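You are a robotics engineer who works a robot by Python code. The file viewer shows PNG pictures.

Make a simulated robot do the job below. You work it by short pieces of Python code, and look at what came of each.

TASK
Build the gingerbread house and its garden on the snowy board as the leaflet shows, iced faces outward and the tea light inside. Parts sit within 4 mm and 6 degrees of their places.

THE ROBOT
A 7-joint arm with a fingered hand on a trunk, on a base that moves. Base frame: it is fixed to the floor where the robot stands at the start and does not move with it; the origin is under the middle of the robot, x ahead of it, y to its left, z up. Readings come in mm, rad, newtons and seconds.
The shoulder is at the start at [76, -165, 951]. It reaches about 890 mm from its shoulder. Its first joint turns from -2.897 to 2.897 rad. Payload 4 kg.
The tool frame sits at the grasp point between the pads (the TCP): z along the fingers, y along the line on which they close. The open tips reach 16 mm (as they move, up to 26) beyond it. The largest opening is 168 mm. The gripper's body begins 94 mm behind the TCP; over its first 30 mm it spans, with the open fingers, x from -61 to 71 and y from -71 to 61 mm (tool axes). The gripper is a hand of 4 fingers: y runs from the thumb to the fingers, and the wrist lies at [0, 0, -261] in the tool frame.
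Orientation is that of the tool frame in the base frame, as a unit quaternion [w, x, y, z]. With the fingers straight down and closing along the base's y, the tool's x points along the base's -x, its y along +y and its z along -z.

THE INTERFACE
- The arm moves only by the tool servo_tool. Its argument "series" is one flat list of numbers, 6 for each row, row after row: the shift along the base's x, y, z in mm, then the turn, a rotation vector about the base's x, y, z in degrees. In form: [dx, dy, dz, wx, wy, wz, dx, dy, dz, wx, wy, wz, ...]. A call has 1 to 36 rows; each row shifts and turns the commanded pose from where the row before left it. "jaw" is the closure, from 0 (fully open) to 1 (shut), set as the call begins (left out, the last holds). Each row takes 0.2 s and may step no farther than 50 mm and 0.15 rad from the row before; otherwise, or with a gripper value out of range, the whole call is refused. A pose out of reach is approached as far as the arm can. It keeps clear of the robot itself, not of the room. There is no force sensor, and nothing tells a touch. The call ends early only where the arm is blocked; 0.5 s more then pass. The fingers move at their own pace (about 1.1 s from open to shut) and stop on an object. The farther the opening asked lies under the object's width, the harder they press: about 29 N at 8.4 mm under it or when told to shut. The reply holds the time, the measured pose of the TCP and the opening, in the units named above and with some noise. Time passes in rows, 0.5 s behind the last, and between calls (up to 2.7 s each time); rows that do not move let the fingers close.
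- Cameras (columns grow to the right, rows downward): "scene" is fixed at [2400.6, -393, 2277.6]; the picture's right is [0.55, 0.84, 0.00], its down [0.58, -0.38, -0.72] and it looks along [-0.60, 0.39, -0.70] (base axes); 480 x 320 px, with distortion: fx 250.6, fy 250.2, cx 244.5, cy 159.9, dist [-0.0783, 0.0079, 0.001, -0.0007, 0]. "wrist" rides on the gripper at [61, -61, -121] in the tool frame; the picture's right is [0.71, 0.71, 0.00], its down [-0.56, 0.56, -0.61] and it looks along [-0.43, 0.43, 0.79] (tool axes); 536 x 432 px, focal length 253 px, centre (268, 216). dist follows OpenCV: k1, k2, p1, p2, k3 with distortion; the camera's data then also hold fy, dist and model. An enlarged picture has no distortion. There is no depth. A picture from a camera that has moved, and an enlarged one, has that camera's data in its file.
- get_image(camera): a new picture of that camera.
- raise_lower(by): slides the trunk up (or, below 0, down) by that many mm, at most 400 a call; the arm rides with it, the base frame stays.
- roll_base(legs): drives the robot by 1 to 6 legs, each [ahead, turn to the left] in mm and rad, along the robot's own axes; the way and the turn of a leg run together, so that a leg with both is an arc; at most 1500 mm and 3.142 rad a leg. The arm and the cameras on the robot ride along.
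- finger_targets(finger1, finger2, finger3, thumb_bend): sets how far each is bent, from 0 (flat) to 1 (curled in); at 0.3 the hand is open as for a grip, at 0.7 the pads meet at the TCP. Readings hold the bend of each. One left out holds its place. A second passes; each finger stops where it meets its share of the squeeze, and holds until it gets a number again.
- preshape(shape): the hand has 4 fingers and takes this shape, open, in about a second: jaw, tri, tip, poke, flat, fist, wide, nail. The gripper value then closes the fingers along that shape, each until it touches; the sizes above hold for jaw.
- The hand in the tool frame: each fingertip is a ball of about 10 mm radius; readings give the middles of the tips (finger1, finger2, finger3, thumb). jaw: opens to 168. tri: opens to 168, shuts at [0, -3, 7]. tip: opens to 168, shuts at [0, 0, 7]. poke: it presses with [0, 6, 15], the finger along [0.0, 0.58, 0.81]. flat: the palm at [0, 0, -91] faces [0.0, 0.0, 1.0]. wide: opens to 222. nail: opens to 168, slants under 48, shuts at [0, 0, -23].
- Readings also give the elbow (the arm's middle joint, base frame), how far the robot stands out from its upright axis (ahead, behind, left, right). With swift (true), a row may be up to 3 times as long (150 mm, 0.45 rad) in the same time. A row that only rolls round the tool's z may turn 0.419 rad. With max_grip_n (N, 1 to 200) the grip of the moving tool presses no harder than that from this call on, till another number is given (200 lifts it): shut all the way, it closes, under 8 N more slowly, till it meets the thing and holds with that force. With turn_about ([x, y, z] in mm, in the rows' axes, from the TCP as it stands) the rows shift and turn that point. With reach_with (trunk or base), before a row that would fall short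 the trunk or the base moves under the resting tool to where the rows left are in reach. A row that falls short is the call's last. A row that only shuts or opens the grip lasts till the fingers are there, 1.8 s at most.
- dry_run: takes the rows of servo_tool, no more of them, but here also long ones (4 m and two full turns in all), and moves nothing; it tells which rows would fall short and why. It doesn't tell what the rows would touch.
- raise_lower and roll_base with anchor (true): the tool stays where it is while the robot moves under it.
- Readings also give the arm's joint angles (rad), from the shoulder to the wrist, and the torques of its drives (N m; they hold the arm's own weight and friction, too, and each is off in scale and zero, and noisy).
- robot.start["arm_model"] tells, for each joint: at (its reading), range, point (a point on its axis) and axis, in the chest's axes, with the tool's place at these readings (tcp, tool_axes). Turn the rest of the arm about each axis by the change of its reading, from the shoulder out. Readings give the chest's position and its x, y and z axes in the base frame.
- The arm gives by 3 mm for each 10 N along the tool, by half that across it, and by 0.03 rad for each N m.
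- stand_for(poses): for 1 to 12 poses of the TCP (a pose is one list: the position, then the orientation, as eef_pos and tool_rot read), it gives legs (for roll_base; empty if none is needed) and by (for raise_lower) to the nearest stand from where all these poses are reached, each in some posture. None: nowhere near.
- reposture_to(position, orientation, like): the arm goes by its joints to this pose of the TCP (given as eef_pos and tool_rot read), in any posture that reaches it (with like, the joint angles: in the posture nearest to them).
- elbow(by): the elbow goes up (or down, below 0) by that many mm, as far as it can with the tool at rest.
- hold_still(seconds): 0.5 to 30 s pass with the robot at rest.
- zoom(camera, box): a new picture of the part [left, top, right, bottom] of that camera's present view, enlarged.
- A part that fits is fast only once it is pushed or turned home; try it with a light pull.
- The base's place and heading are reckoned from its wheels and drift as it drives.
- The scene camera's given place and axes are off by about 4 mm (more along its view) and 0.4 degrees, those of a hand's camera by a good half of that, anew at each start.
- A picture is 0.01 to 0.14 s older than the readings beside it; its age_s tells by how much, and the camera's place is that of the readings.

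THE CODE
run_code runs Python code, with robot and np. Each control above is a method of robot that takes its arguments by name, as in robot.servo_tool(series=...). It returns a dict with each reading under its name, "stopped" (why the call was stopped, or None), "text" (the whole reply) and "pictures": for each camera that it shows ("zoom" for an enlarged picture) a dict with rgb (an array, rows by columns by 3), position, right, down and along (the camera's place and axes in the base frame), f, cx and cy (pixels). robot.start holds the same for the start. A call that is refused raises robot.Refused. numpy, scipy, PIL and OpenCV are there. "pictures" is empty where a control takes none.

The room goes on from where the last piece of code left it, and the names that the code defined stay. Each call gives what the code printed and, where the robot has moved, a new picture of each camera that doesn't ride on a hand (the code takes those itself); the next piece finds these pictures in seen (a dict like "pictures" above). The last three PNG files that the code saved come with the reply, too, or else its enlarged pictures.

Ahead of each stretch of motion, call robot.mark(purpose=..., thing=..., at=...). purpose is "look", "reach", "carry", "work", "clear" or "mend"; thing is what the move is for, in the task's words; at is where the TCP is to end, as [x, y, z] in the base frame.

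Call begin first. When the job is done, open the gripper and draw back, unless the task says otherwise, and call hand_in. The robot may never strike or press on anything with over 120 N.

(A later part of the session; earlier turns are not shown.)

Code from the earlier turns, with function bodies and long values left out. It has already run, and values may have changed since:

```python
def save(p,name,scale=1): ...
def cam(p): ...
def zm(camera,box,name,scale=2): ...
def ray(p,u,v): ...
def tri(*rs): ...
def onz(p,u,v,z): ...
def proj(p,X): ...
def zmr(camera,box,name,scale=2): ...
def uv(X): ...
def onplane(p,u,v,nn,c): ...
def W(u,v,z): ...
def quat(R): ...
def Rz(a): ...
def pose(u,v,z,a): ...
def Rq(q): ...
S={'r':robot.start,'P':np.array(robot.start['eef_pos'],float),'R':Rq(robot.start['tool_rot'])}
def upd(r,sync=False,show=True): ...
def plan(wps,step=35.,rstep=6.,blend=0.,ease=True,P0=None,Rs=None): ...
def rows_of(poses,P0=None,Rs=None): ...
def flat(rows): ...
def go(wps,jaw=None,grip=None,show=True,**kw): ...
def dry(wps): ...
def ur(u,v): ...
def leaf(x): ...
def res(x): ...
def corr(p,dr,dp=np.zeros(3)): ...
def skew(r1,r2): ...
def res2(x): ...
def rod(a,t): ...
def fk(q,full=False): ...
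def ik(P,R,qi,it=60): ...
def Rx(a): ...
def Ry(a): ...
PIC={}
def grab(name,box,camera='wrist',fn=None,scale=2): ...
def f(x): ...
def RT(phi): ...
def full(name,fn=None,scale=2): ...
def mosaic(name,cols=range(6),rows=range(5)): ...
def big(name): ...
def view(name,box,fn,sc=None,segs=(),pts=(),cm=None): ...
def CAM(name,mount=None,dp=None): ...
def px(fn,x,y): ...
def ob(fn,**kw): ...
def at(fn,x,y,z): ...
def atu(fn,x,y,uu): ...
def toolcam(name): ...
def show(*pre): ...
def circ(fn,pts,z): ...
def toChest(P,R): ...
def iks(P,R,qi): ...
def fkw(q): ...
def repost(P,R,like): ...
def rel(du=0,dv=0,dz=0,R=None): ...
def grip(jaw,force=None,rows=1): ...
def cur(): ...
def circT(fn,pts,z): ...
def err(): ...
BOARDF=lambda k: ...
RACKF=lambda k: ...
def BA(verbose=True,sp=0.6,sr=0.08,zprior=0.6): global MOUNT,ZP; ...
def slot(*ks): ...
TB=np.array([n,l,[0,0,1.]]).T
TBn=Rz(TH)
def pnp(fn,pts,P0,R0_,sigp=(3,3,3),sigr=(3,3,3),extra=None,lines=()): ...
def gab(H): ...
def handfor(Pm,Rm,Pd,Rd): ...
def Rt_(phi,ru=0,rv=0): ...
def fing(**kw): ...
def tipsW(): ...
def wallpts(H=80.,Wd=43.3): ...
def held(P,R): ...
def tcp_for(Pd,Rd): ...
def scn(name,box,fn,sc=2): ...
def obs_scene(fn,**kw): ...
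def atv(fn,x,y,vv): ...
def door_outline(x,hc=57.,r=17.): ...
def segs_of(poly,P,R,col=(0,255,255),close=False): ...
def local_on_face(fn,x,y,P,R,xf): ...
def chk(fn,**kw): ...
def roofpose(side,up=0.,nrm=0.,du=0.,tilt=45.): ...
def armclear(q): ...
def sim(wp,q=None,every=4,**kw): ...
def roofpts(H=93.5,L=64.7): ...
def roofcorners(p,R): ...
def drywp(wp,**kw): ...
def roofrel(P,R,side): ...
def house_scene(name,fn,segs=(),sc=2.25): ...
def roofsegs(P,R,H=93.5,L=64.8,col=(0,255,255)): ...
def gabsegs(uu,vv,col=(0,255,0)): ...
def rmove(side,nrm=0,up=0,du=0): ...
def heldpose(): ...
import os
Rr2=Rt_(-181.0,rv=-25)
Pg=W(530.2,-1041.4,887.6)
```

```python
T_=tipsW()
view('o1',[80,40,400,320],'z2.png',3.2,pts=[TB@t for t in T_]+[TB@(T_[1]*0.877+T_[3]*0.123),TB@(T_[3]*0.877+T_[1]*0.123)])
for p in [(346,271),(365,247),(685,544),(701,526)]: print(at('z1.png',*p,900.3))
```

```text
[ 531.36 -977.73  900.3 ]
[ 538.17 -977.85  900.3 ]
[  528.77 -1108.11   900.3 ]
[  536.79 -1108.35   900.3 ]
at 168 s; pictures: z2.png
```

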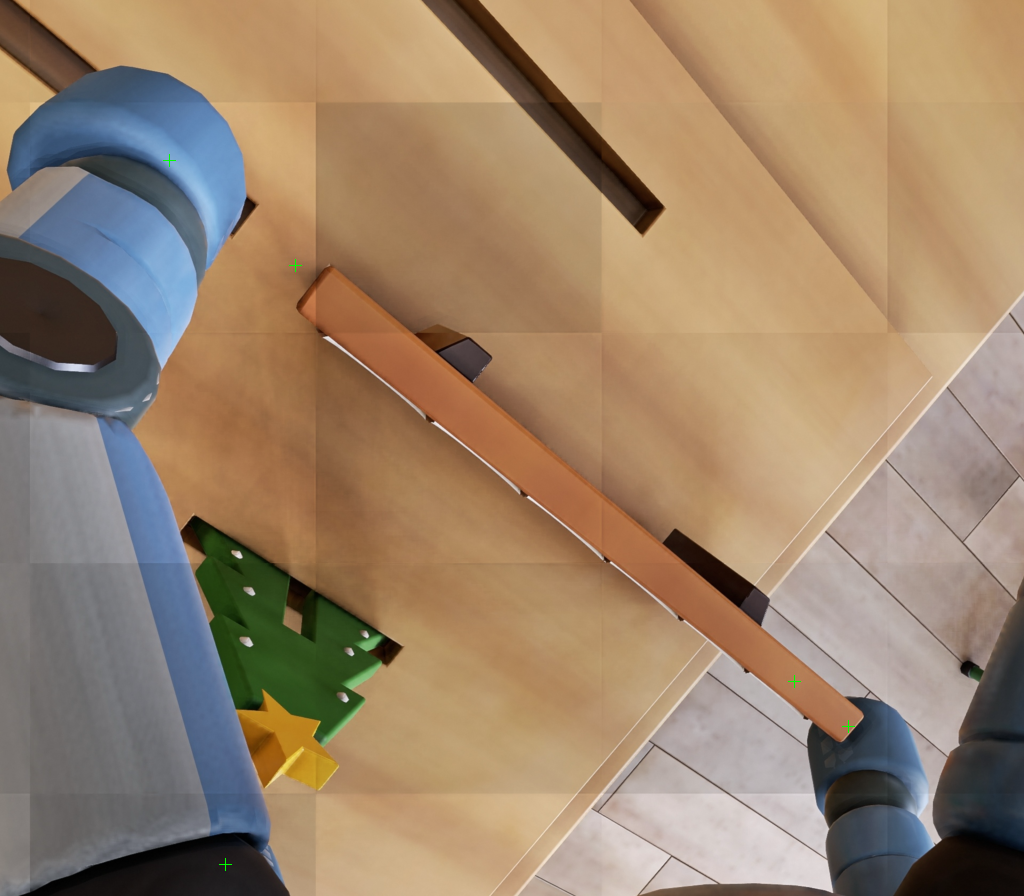

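```python
go([rel(dv=-3.0)],jaw=1-141/168,grip=20)
print(cur()); print(tipsW())
grip(1.0,20)
print(cur()); print(tipsW())
mosaic('o2'); view('o2',[0,0,536,360],'z1.png',2.0)
```

```text
t 168.9 pos [874.5, -780.5, 888.6] err [2.28 0.95 1.  ] rot err [-0.23 -0.09 -0.36] w 136.3 stop None q [0.988, 0.284, 0.784, 1.449, -0.545, 0.686, 0.728] trunk [-590.0, 0.0]
[  532.49 -1044.     888.6 ]
[[  638.59 -1046.52   950.12]
 [  534.44 -1115.02   880.86]
 [  418.25 -1041.25   846.45]
 [  537.    -969.36   880.56]]
t 170.0 pos [874.4, -780.1, 888.5] err [2.18 1.35 0.9 ] rot err [-0.14  0.04 -0.33] w 124.1 stop None q [0.988, 0.284, 0.784, 1.449, -0.546, 0.688, 0.728] trunk [-590.0, 0.0]
   tips [[111.8, -0.4, -2.9], [0.4, 69.9, 7.4], [-112.1, -0.2, -3.9], [0.0, -72.5, 6.9]] [0.16, 0.41, 0.15, 0.41]
[  532.54 -1043.59   888.5 ]
[[  632.69 -1045.6    938.22]
 [  534.52 -1113.5    881.59]
 [  429.28 -1040.93   844.82]
 [  537.01  -971.15   882.63]]
at 170 s; pictures: scene, z1.png
```

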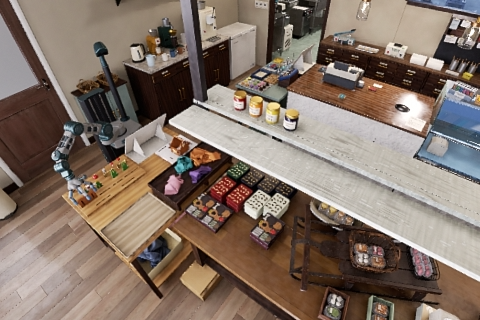

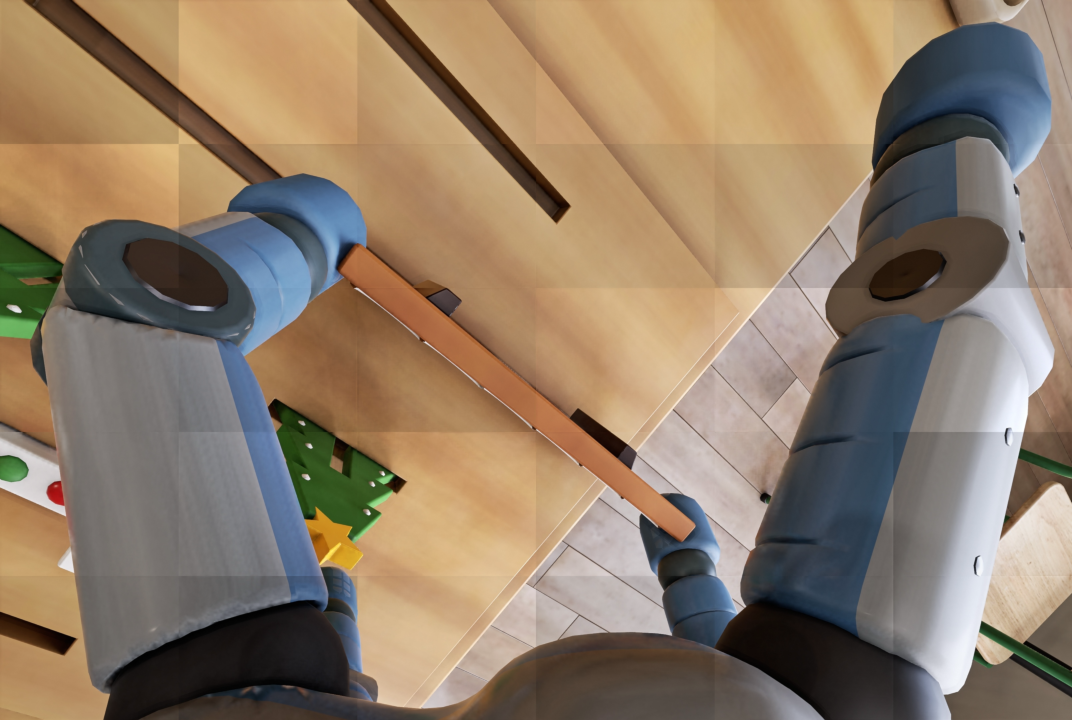

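```python
view('o2',[150,100,370,290],'z2.png',4.5)
Q=np.array([at('z1.png',*p,900.3) for p in [(339,268),(357,244),(680,541),(696,524)]]); print(Q)
Pm=Q.mean(0)-[0,0,93.5]; Rm=Rz(-1.0)
held(Pm,Rm)
Pd,Rd=roofpose(-1,up=5,nrm=16); Ph,Rh=tcp_for(Pd,Rd); print(uv(Ph)); print(TBn.T@Rh)
Pf,Rf=tcp_for(*roofpose(-1)); print(uv(Pf))
PL,RL=roofpose(1)
for t in [(124,0,-12),(97,0,5),(-124,0,-12),(-97,0,5),(85,0,-55),(-85,0,-55)]:
    X=uv(Pf+Rf@np.array(t,float)); print(t,X,'in left roof frame',RL.T@(X-PL))
wp=[(S['P']+[0,0,20],S['R'],8),(S['P']+[0,0,90],S['R'],30),(W(610,-900,1010),Rt_(-165,rv=-22)),(W(670,-560,1015),Rt_(-115,rv=-12,ru=5)),(Ph+rmove(-1,nrm=30),Rh),(Ph,Rh,12)]
sim(wp,every=3,blend=1.0); drywp(wp,blend=1.0)
```

```text
[[  531.39  -978.03   900.3 ]
 [  538.03  -977.99   900.3 ]
 [  529.2  -1107.38   900.3 ]
 [  536.91 -1107.89   900.3 ]]
in tool [-33.38  -0.7   74.58]
[ 681.97 -274.15  963.15]
[[ 0.02  1.   -0.01]
 [ 0.94 -0.02 -0.34]
 [-0.34 -0.   -0.94]]
[ 682.06 -266.38  948.31]
(124, 0, -12) [ 684.11 -145.84  916.98] in left roof frame [-45.26   1.67  -6.72]
(97, 0, 5) [ 683.57 -177.03  910.29] in left roof frame [-18.48   1.46  10.6 ]
(-124, 0, -12) [ 680.16 -378.68 1002.17] in left roof frame [ 59.16   0.2  218.18]
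(-97, 0, 5) [ 680.48 -359.16  976.93] in left roof frame [ 63.21   0.31 186.53]
(85, 0, -55) [ 683.78 -167.69  970.76] in left roof frame [-67.84   1.57  46.76]
(-85, 0, -55) [ 681.07 -327.3  1029.16] in left roof frame [  3.74   0.56 200.92]
0 [  530.02 -1044.05   889.39] [ 0.99  0.28  0.79  1.44 -0.55  0.69  0.73] 0.0 leaflet 227
3 [  530.02 -1044.05   918.13] [ 1.    0.28  0.74  1.42 -0.59  0.75  0.78] 0.0 leaflet 228
6 [  543.48 -1019.71   980.63] [ 0.98  0.27  0.59  1.44 -0.64  0.86  0.85] 0.0 leaflet 224
9 [ 590.51 -934.35 1002.15] [ 0.84  0.23  0.38  1.67 -0.52  0.82  0.75] 0.0 leaflet 205
12 [ 620.53 -838.88 1010.89] [ 0.72  0.16  0.2   1.86 -0.43  0.81  0.63] 0.0 leaflet 189
15 [ 638.28 -738.28 1012.37] [ 0.6   0.07  0.07  2.01 -0.35  0.82  0.52] 0.0 leaflet 175
18 [ 656.04 -637.67 1013.85] [ 0.45 -0.03  0.    2.07 -0.27  0.85  0.45] 0.0 leaflet 162
21 [ 670.38 -536.87 1011.91] [ 0.25 -0.15  0.01  2.04 -0.11  0.91  0.39] 0.0 leaflet 152
24 [ 675.4  -435.51 1000.6 ] [ 0.   -0.28  0.15  1.91  0.24  1.02  0.31] 0.0 leaflet 147
27 [ 679.97 -334.51  988.79] [-0.23 -0.36  0.45  1.58  0.67  1.18  0.06] 0.0 leaflet 147
30 [ 681.9  -280.81  969.81] [-0.37 -0.31  0.68  1.33  0.94  1.25 -0.17] 0.0 leaflet 144
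end [ 681.97 -274.15  963.15] [-0.37 -0.32  0.69  1.32  0.92  1.24 -0.14] 0.0 143
33 rows
every row is in reach
at 170 s; pictures: scene, z2.png
```

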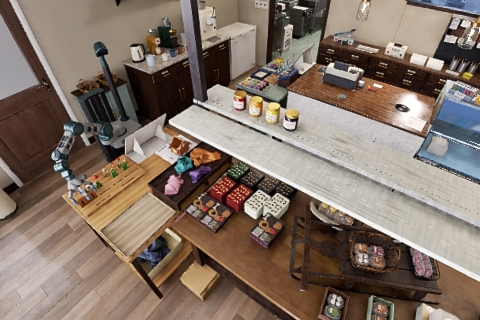

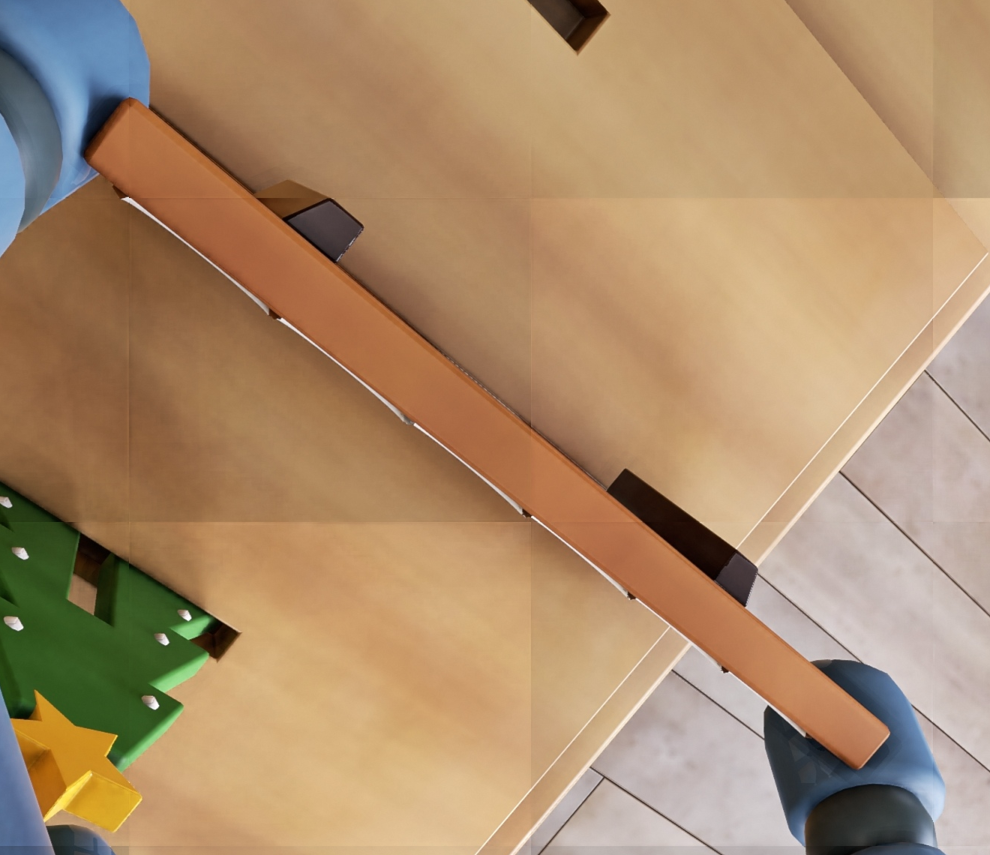

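```python
wp=[(S['P']+[0,0,20],S['R'],8),(S['P']+[0,0,90],S['R'],30),(W(610,-900,1015),Rt_(-165,rv=-22)),(W(670,-560,1035),Rt_(-115,rv=-12,ru=5)),(Ph+W(0,-14,62),Rh),(Ph+W(0,-3,15),Rh,25),(Ph,Rh,10)]
for p_,R_ in plan(wp,blend=1.0)[22:]:
    X=uv(p_+R_@np.array([97,0,5.])); print(uv(p_).round(),X.round(),(RL.T@(X-PL)).round())
r=drywp(wp,blend=1.0)
if 'every row' in r['text']:
    robot.mark(purpose='carry',thing='right roof plate',at=Pf.round().tolist())
    go(wp,blend=1.0)
    print(S['r']['fingertips']); 
    mosaic('o3'); P_,R_=heldpose(); roofrel(P_,R_,-1)
    view('o3',[0,0,536,360],'z1.png',2.0,segs=roofsegs(P_,R_)+roofsegs(PL,RL,col=(255,0,255))+gabsegs(631.1,-252.5)+gabsegs(731.5,-253.5))
    house_scene('s9','z3.png'); view('s9',[160,60,420,320],'z3.png',3.5)
```

```text
[ 672. -500. 1033.] [ 705. -408. 1032.] [ 58.  25. 260.]
[ 674. -466. 1032.] [ 702. -373. 1025.] [ 39.  22. 230.]
[ 676. -431. 1030.] [ 699. -338. 1017.] [ 20.  18. 200.]
[ 677. -397. 1029.] [ 695. -304. 1010.] [  1.  15. 170.]
[ 679. -363. 1028.] [ 692. -270. 1002.] [-18.  11. 141.]
[ 680. -329. 1026.] [ 688. -237.  995.] [-36.   7. 113.]
[ 681. -302. 1019.] [ 685. -212.  984.] [-46.   4.  87.]
[ 682. -286. 1004.] [ 684. -196.  967.] [-45.   2.  64.]
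[ 682. -279.  986.] [ 683. -190.  948.] [-36.   2.  46.]
[ 682. -276.  972.] [ 683. -187.  934.] [-28.   1.  34.]
[ 682. -275.  965.] [ 683. -185.  927.] [-25.   1.  28.]
[ 682. -274.  963.] [ 683. -185.  925.] [-23.   1.  27.]
34 rows
every row is in reach
t 179.4 pos [734.6, -9.9, 965.4] err [-0.49 -1.26  2.25] rot err [ 0.1  -0.11 -0.12] w 122.6 stop None q [0.374, -1.025, 1.194, 0.353, -0.846, 1.936, 1.525] trunk [-590.0, 0.0]
[[98.4, 0.4, 4.5], [0.1, 71.4, 7.0], [-97.7, -0.2, 4.8], [0.0, -72.5, 6.9]]
offsets (normal out, along length, up-slope) {'bot1': array([17.99,  1.09,  5.94]), 'bot2': array([18.3 ,  1.09,  5.96]), 'top1': array([18.07,  1.11,  5.94]), 'top2': array([18.39,  1.11,  5.96])}
at 179 s; pictures: scene, z1.png, z3.png
```

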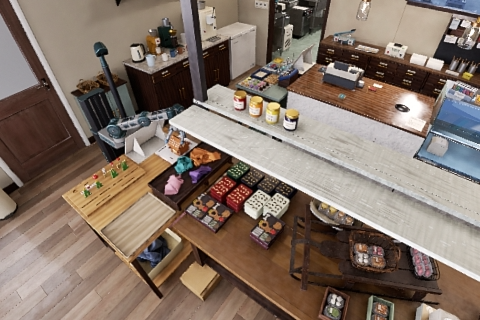

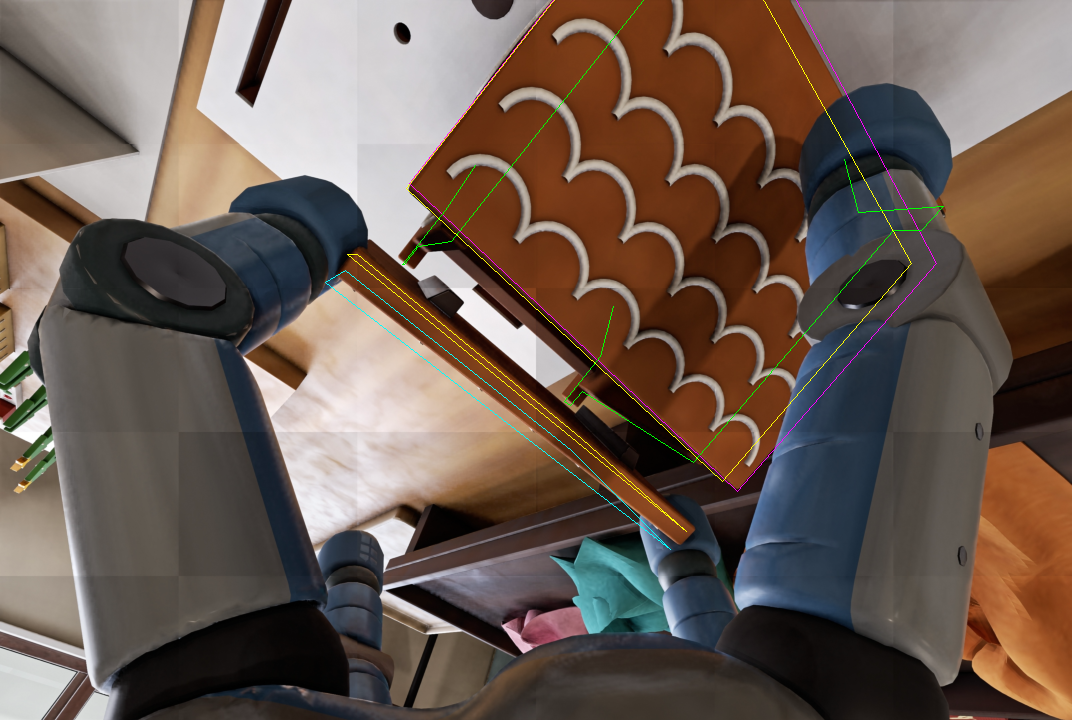

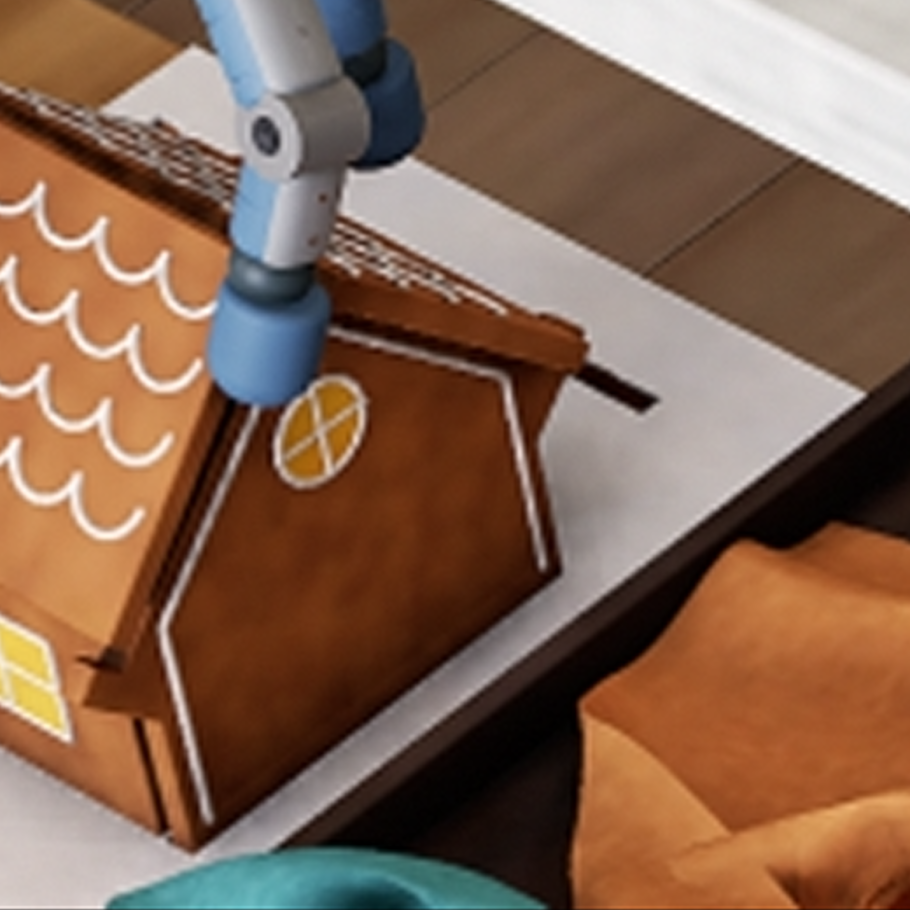

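```python
r=robot.get_image(camera='wrist'); print(uv(np.array(r['eef_pos'])),cur(), r['fingertips'])
view('o3',[155,85,275,185],'z1.png',9)
view('o3',[265,180,385,280],'z2.png',9)
```

```text
Traceback (most recent call last):
  File "code126", line 1, in <module>
    r=robot.get_image(camera='wrist'); print(uv(np.array(r['eef_pos'])),cur(), r['fingertips'])
                                                         ~^^^^^^^^^^^
KeyError: 'eef_pos'
at 179 s; pictures: none, as the robot has not moved
```

```python
view('o3',[155,85,275,185],'z1.png',9)
view('o3',[265,180,385,280],'z2.png',9)
for k in ['o1','o2','o3']:
    p=PIC[k]; print(k,p['Rt'].T@(np.array(p['position'])-p['eef']))
```

```text
o1 [  59.65  -59.42 -119.92]
o2 [  58.73  -61.2  -121.22]
o3 [  62.99  -61.46 -119.72]
at 179 s; pictures: z1.png, z2.png
```

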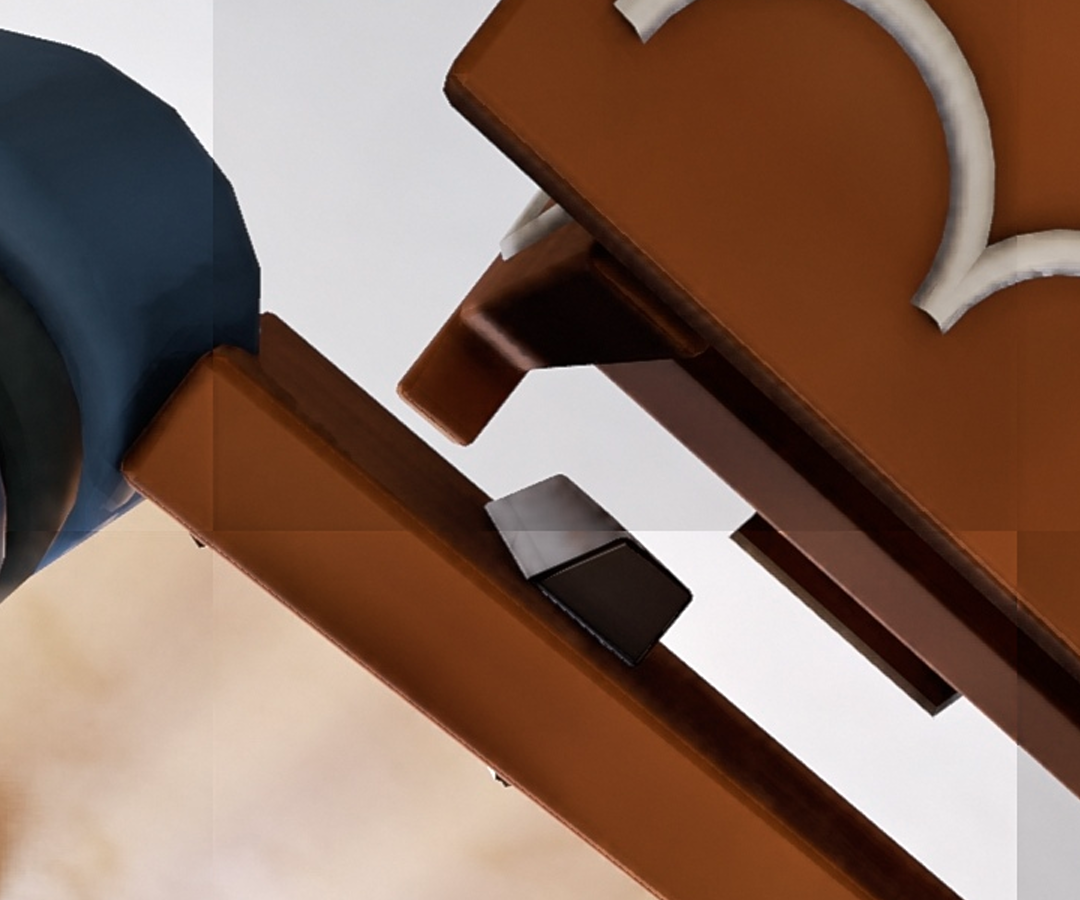

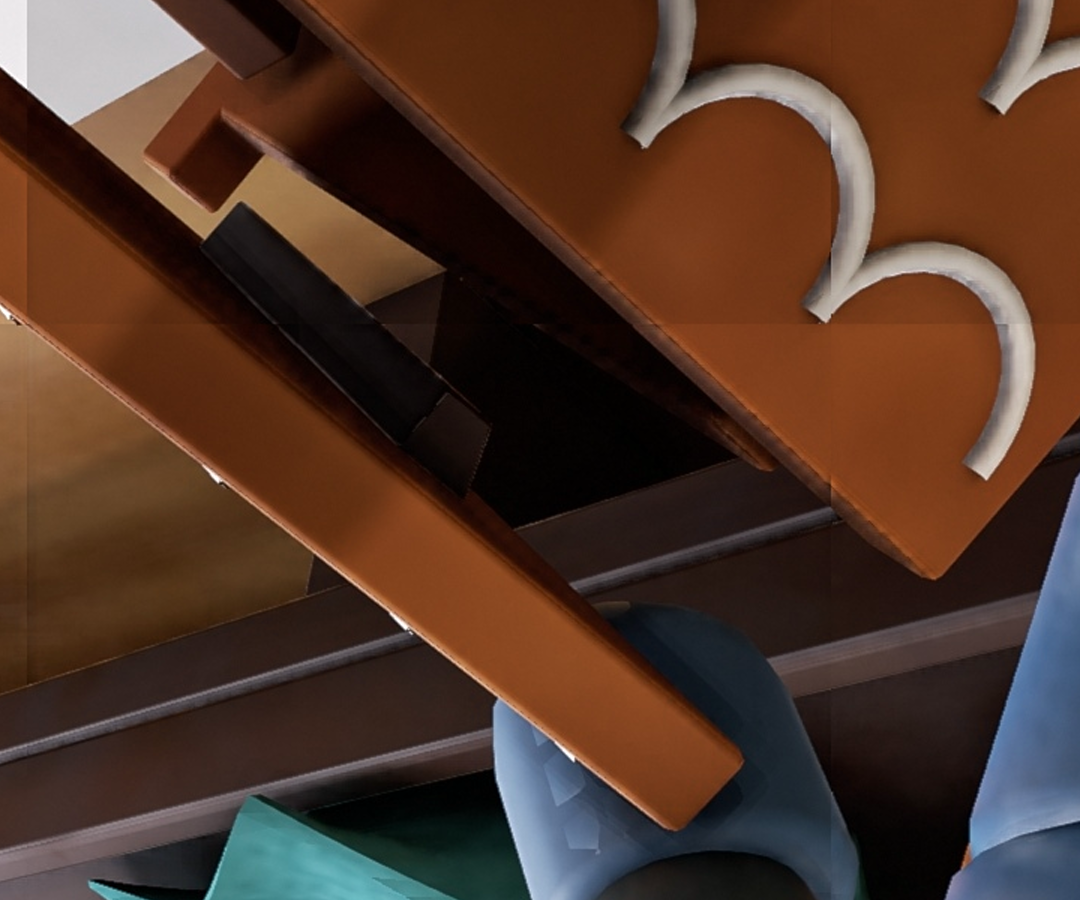

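```python
o_=np.array([990,855]); f2=lambda x,y:(x+990,y+855)
P_,R_=heldpose()
Pm,Rm=pnp('z1.png',[((-4,64.8,93.5),(119,466)),((4,64.8,93.5),(222,340)),((4,64.8,0),(268,309)),((-4,-64.8,93.5),f2(675,835)),((4,-64.8,93.5),f2(747,762))],P_,R_,sigp=(4,4,4),sigr=(3,3,3),
   lines=[((4,64.8,0),(4,-64.8,0),q_) for q_ in [(485,495),(960,897),f2(75,125),f2(200,243),f2(515,525)]])
roofrel(Pm,Rm,-1)
sg=roofsegs(Pm,Rm)+roofsegs(PL,RL,col=(255,0,255))
for uu,vv in ((631.1,-252.5),(731.5,-253.5)):
    sg+=gabsegs(uu-4,vv)+gabsegs(uu+4,vv)
view('o3',[155,85,275,185],'z3.png',9,segs=sg)
view('o3',[265,180,385,280],'z4.png',9,segs=sg)
```

```text
pose [ 679.35 -325.41  903.04] rot [ 2.62  0.15 -0.51] res [ 0.08  0.14 -0.03 -0.18  0.1  -0.11 -0.21  0.39  0.11 -0.29  0.25 -0.49 -1.48  0.04  1.71]
offsets (normal out, along length, up-slope) {'bot1': array([10.48,  1.14,  8.61]), 'bot2': array([11.18,  1.15,  7.75]), 'top1': array([14.84,  0.37,  8.51]), 'top2': array([15.54,  0.38,  7.65])}
at 179 s; pictures: z3.png, z4.png
```

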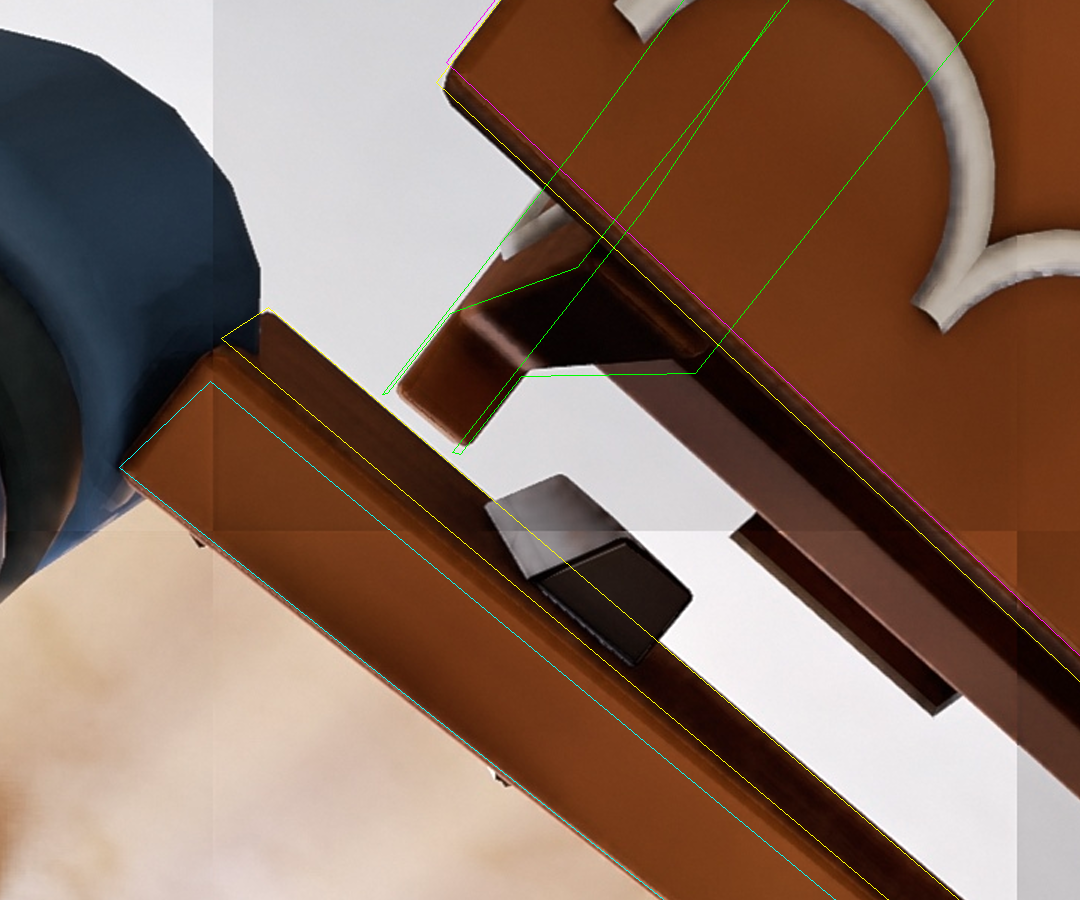

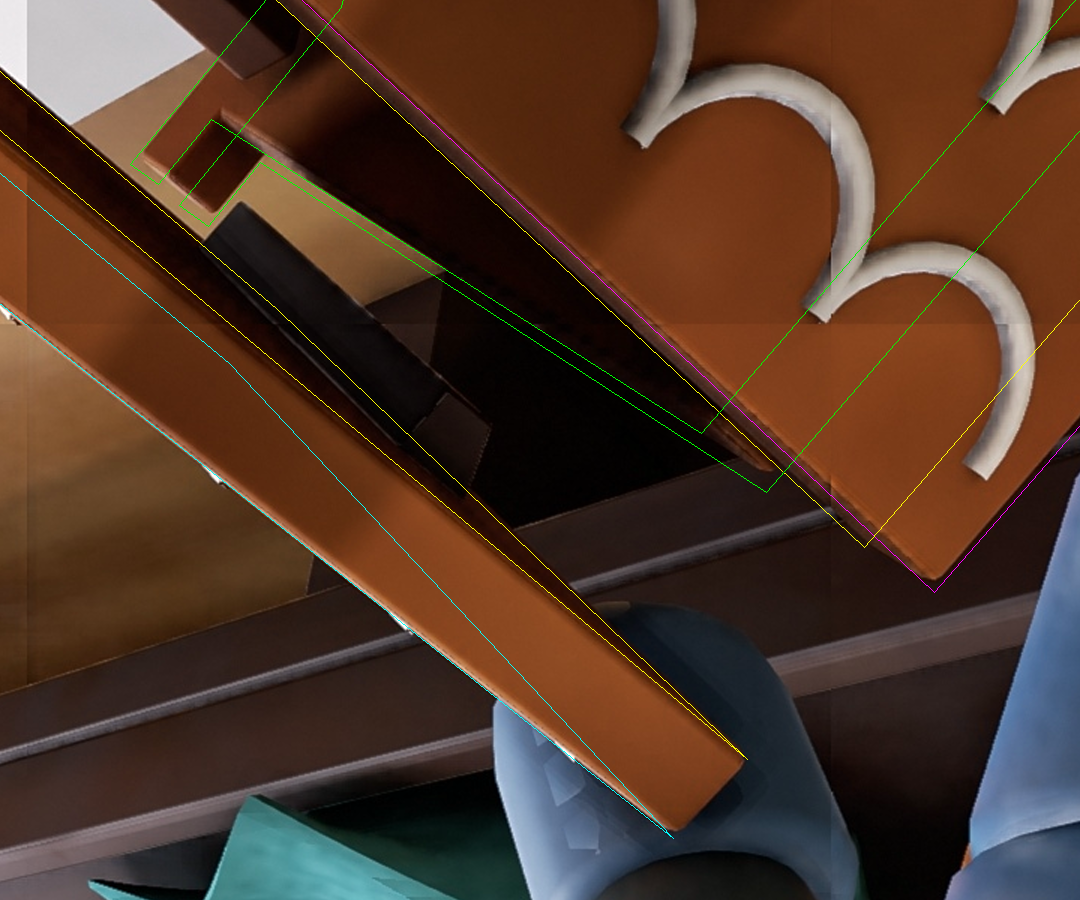

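```python
robot.mark(purpose='carry',thing='right roof plate',at=Pf.round().tolist())
go([(S['P']+rmove(-1,nrm=-10.5,up=-3.5,du=1.2),S['R'],3.5)])
mosaic('o4')
view('o4',[155,85,275,185],'z1.png',9)
view('o4',[265,180,385,280],'z2.png',9)
house_scene('s9','z3.png'); view('s9',[160,60,420,320],'z3.png',3.5)
```

```text
t 180.7 pos [734.4, -3.3, 955.9] err [-0.07  0.28  2.64] rot err [ 0.1  -0.11 -0.12] w 122.6 stop None q [0.351, -1.004, 1.227, 0.325, -0.853, 1.932, 1.534] trunk [-590.0, 0.0]
at 181 s; pictures: scene, z1.png, z2.png, z3.png
```

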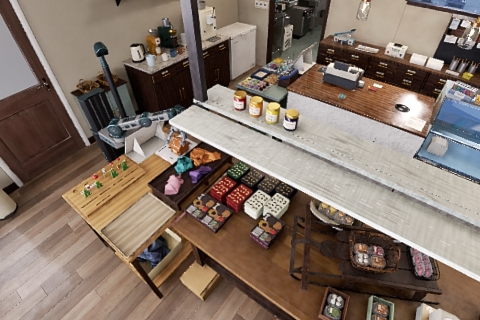

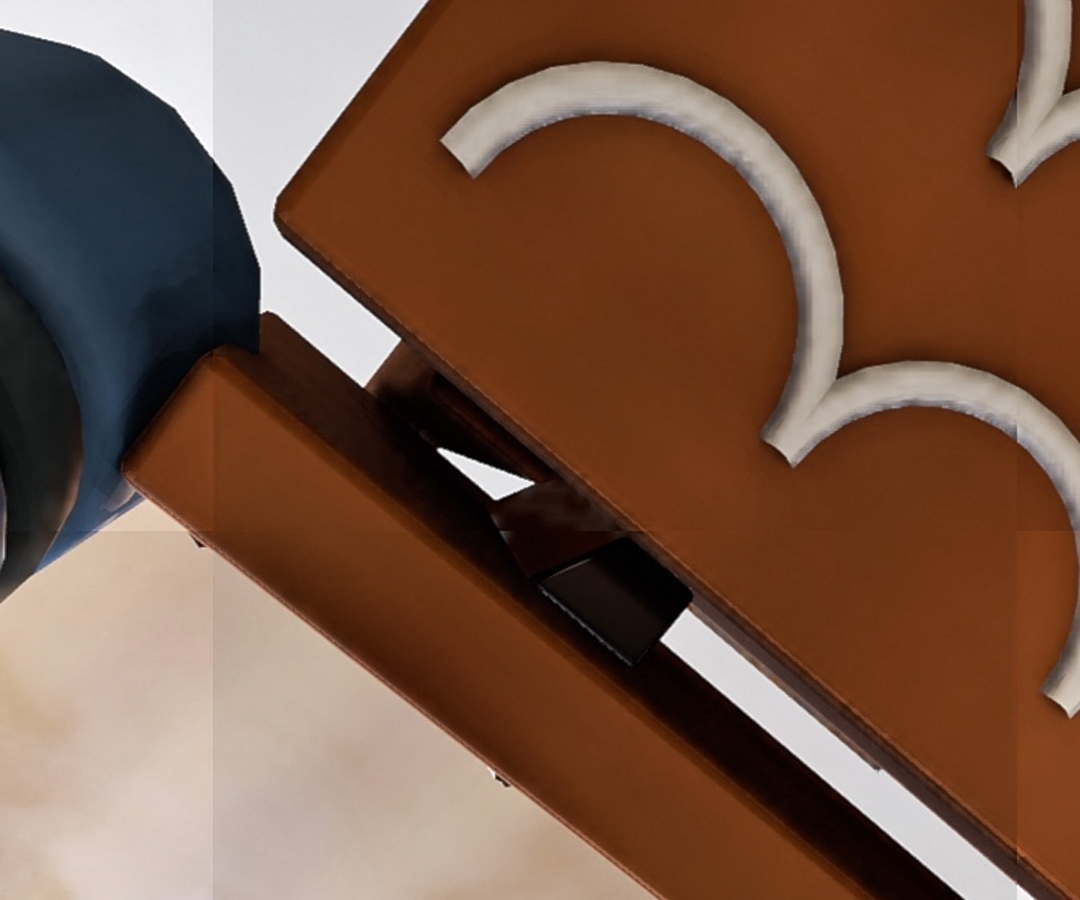

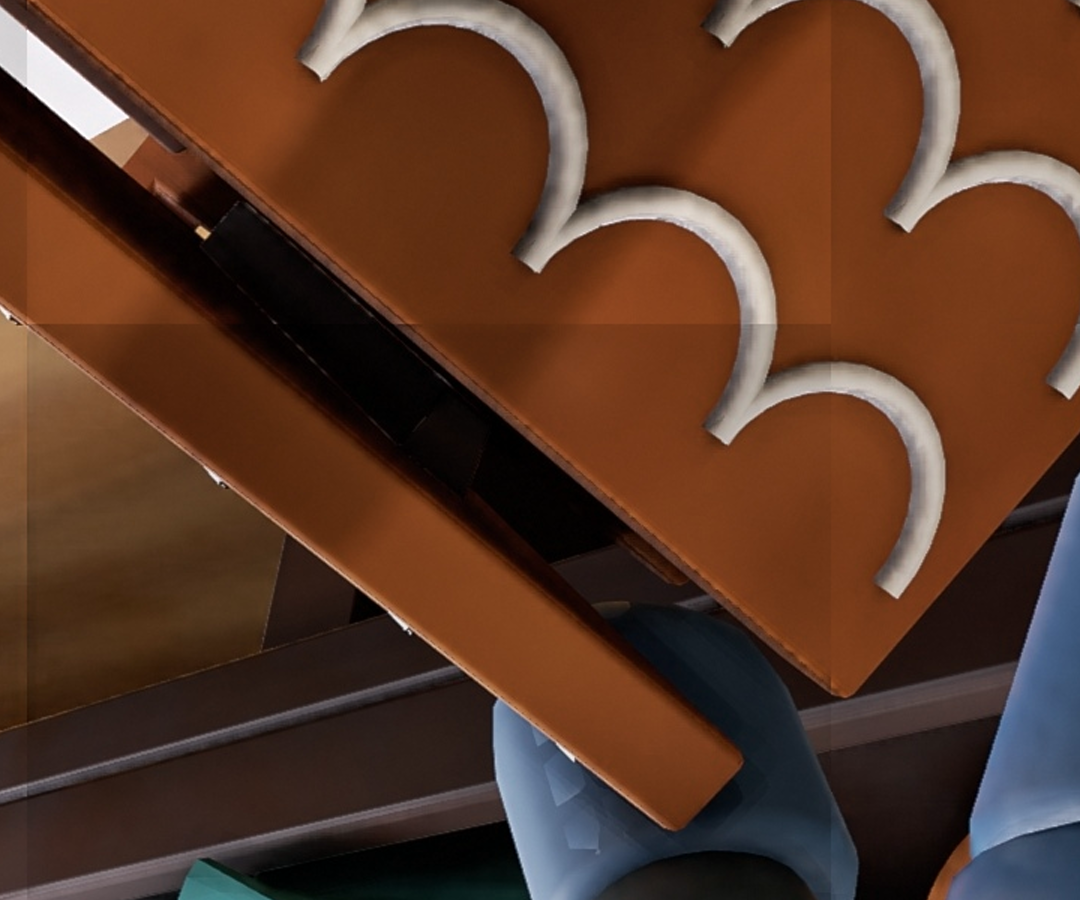

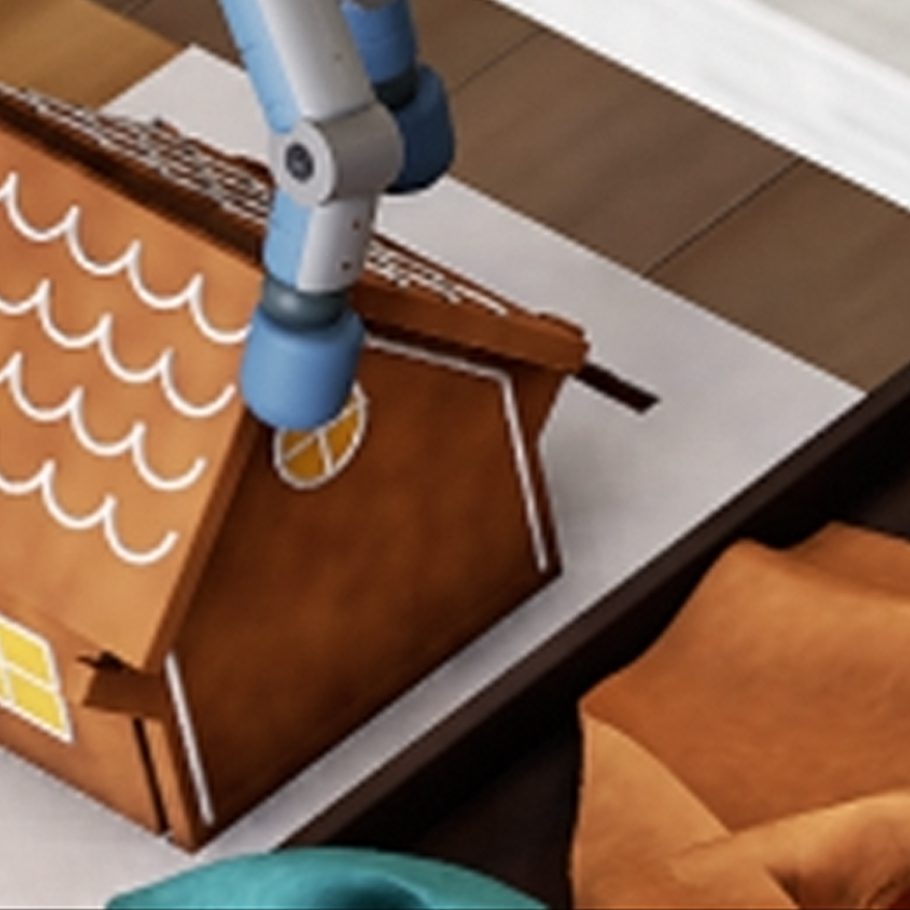

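```python
def camT(name):
    c=CAM(name); return uv(c['position']),TBn.T@np.array([c['right'],c['down'],c['along']]).T
def carrypose(P,R,a,b):
    "pose of a held part, seen in picture a, as of picture b (table frame)"
    pa,Ra=camT(a); pb,Rb=camT(b); D=Rb@Ra.T; return pb+D@(P-pa),D@R
P4,R4=carrypose(Pm,Rm,'o3','o4'); roofrel(P4,R4,-1)
# left roof's top outer corners as seen now, against the model
for (fn,x,y,yy) in [('z1.png',279,210,None),('z2.png',846,700,None)]:
    print(at(fn,x,y,958.5))
print([ (PL+RL@np.array([-4,s_*64.8,93.5])) for s_ in (1,-1)])
print([ (P4+R4@np.array([4,s_*64.8,93.5])) for s_ in (1,-1)])
c_,Rc_=camT('o4'); Rt4=TBn.T@PIC['o4']['Rt']; tcp4=uv(np.array(PIC['o4']['position']))-Rt4@[61,-61,-121]; print(tcp4,cur())
print(RL.T@(tcp4+Rt4@np.array(S['r']['fingertips'][0])-PL))
view('o4',[360,30,536,200],'z1.png',5)
```

```text
offsets (normal out, along length, up-slope) {'bot1': array([-0.33, -0.57,  5.58]), 'bot2': array([ 0.21, -0.56,  4.68]), 'top1': array([ 4.27, -1.39,  5.46]), 'top2': array([ 4.81, -1.38,  4.56])}
[ 616.45 -245.31  958.5 ]
[ 744.44 -245.75  958.5 ]
[array([ 746.17, -246.55,  958.67]), array([ 616.58, -245.17,  958.67])]
[array([ 617.88, -252.81,  959.93]), array([ 747.46, -255.52,  959.6 ])]
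[ 682.5  -268.66  954.12] [ 683.27 -268.93  955.9 ]
[-22.11   2.62  15.29]
at 181 s; pictures: z1.png
```

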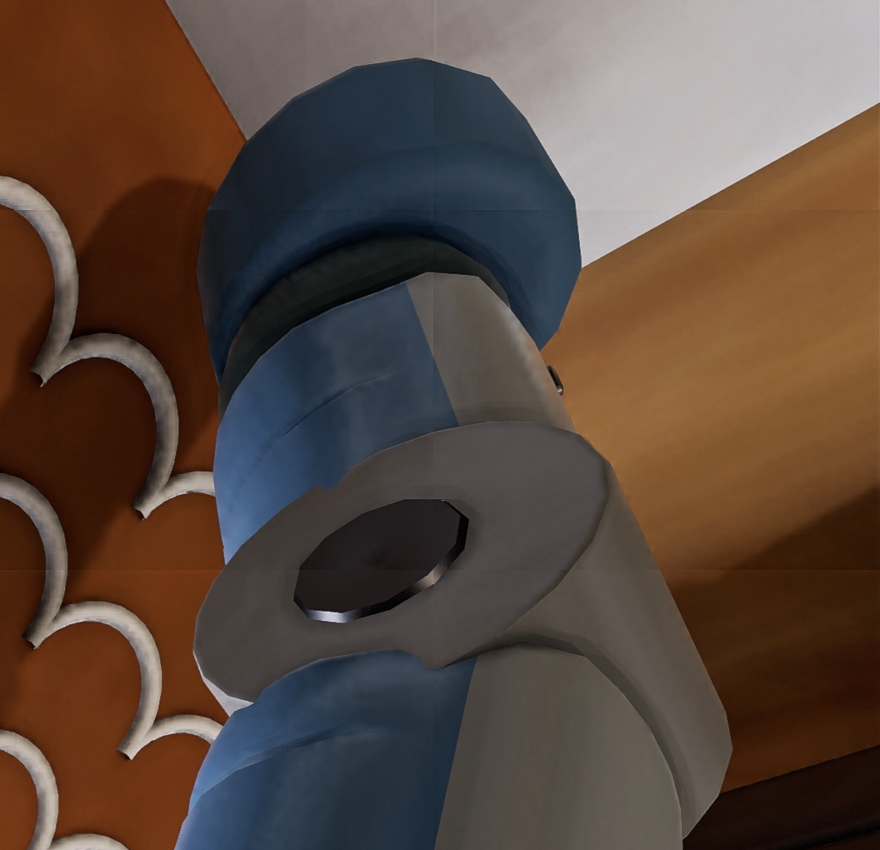

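```python
go([(S['P']+rmove(-1,nrm=-4.0,up=-4.2,du=-0.6),S['R'],2.0)])
mosaic('o5')
view('o5',[150,90,380,280],'z1.png',4.6)
house_scene('s9','z3.png'); view('s9',[160,60,420,320],'z3.png',3.5)
print(S['r']['fingertips'])
```

```text
t 181.9 pos [735.7, -3.4, 949.5] err [1.75 0.53 2.04] rot err [ 0.1  -0.11 -0.12] w 122.6 stop None q [0.36, -1.012, 1.243, 0.314, -0.866, 1.93, 1.546] trunk [-590.0, 0.0]
[[98.4, 0.4, 4.5], [0.1, 71.4, 7.0], [-97.7, -0.2, 4.8], [0.0, -72.5, 6.9]]
at 182 s; pictures: scene, z1.png, z3.png
```

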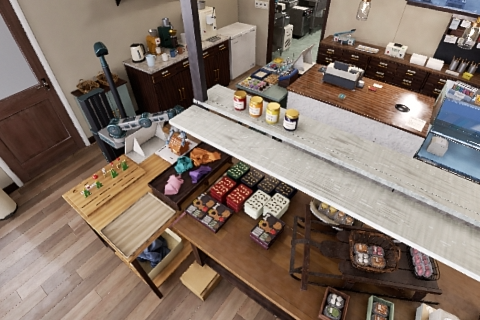

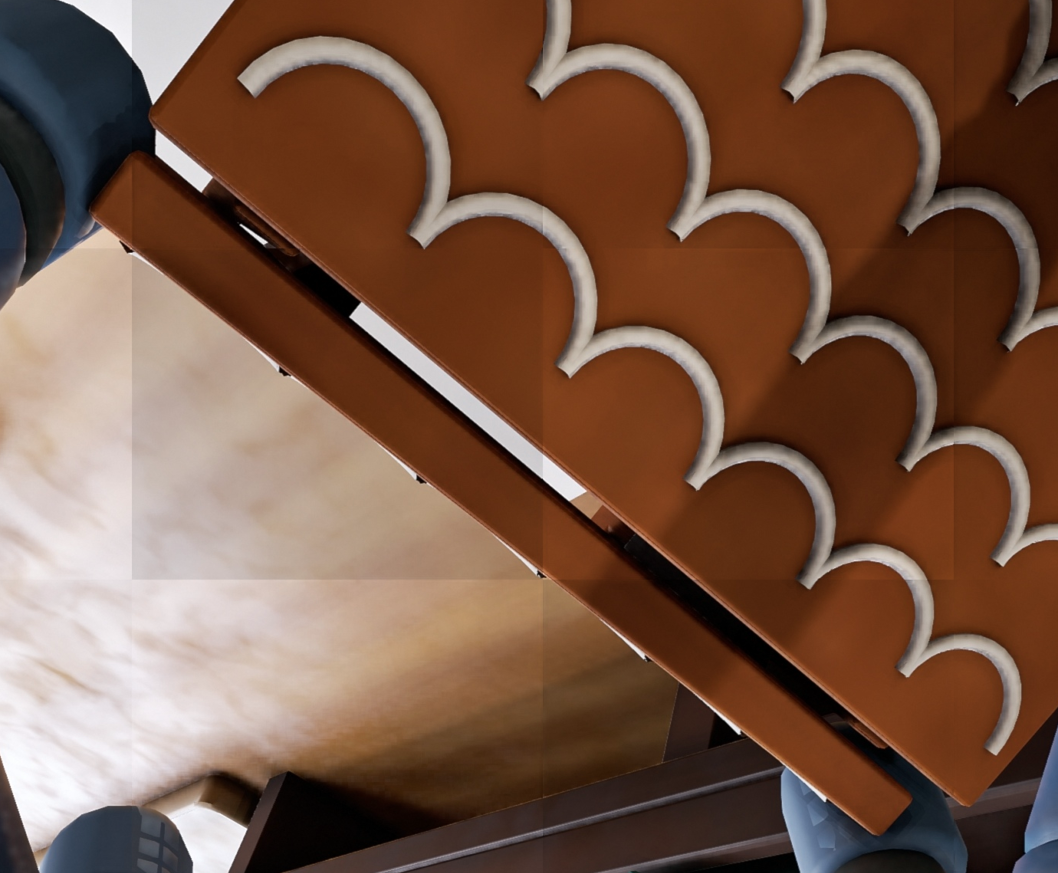

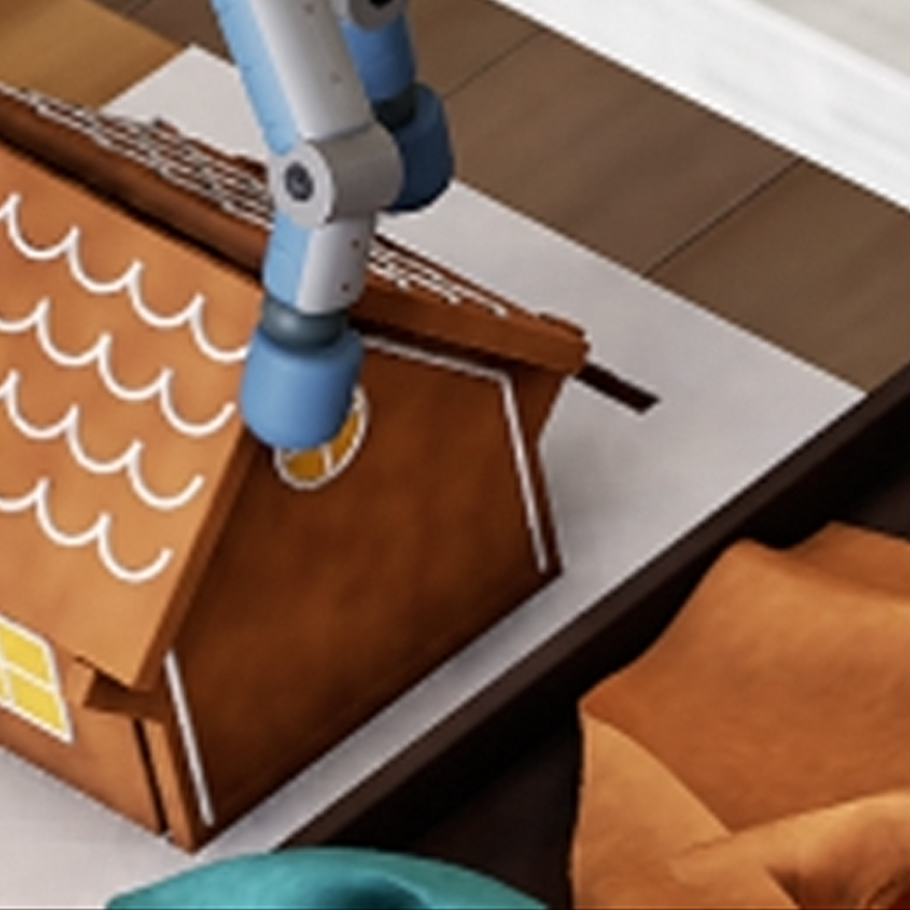

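```python
robot.mark(purpose='clear',thing='right roof plate',at=(S['P']+[0,0,70]).round().tolist())
grip(1-152/168)
mosaic('o6')
view('o6',[130,80,400,290],'z1.png',4.0)
house_scene('s9','z3.png'); view('s9',[100,40,420,320],'z3.png',3.2)
view('o0',[0,180,200,330],'z2.png',4)
```

```text
t 183.1 pos [736.0, -3.9, 949.5] err [2.05 0.03 2.04] rot err [ 0.1  -0.11 -0.12] w 151.1 stop None q [0.361, -1.012, 1.243, 0.314, -0.866, 1.93, 1.546] trunk [-590.0, 0.0]
   tips [[121.8, 0.2, -11.0], [-0.3, 86.3, 6.3], [-122.2, 0.3, -10.1], [0.0, -85.8, 5.6]] [0.06, 0.34, 0.07, 0.34]
at 183 s; pictures: scene, z1.png, z3.png, z2.png
```

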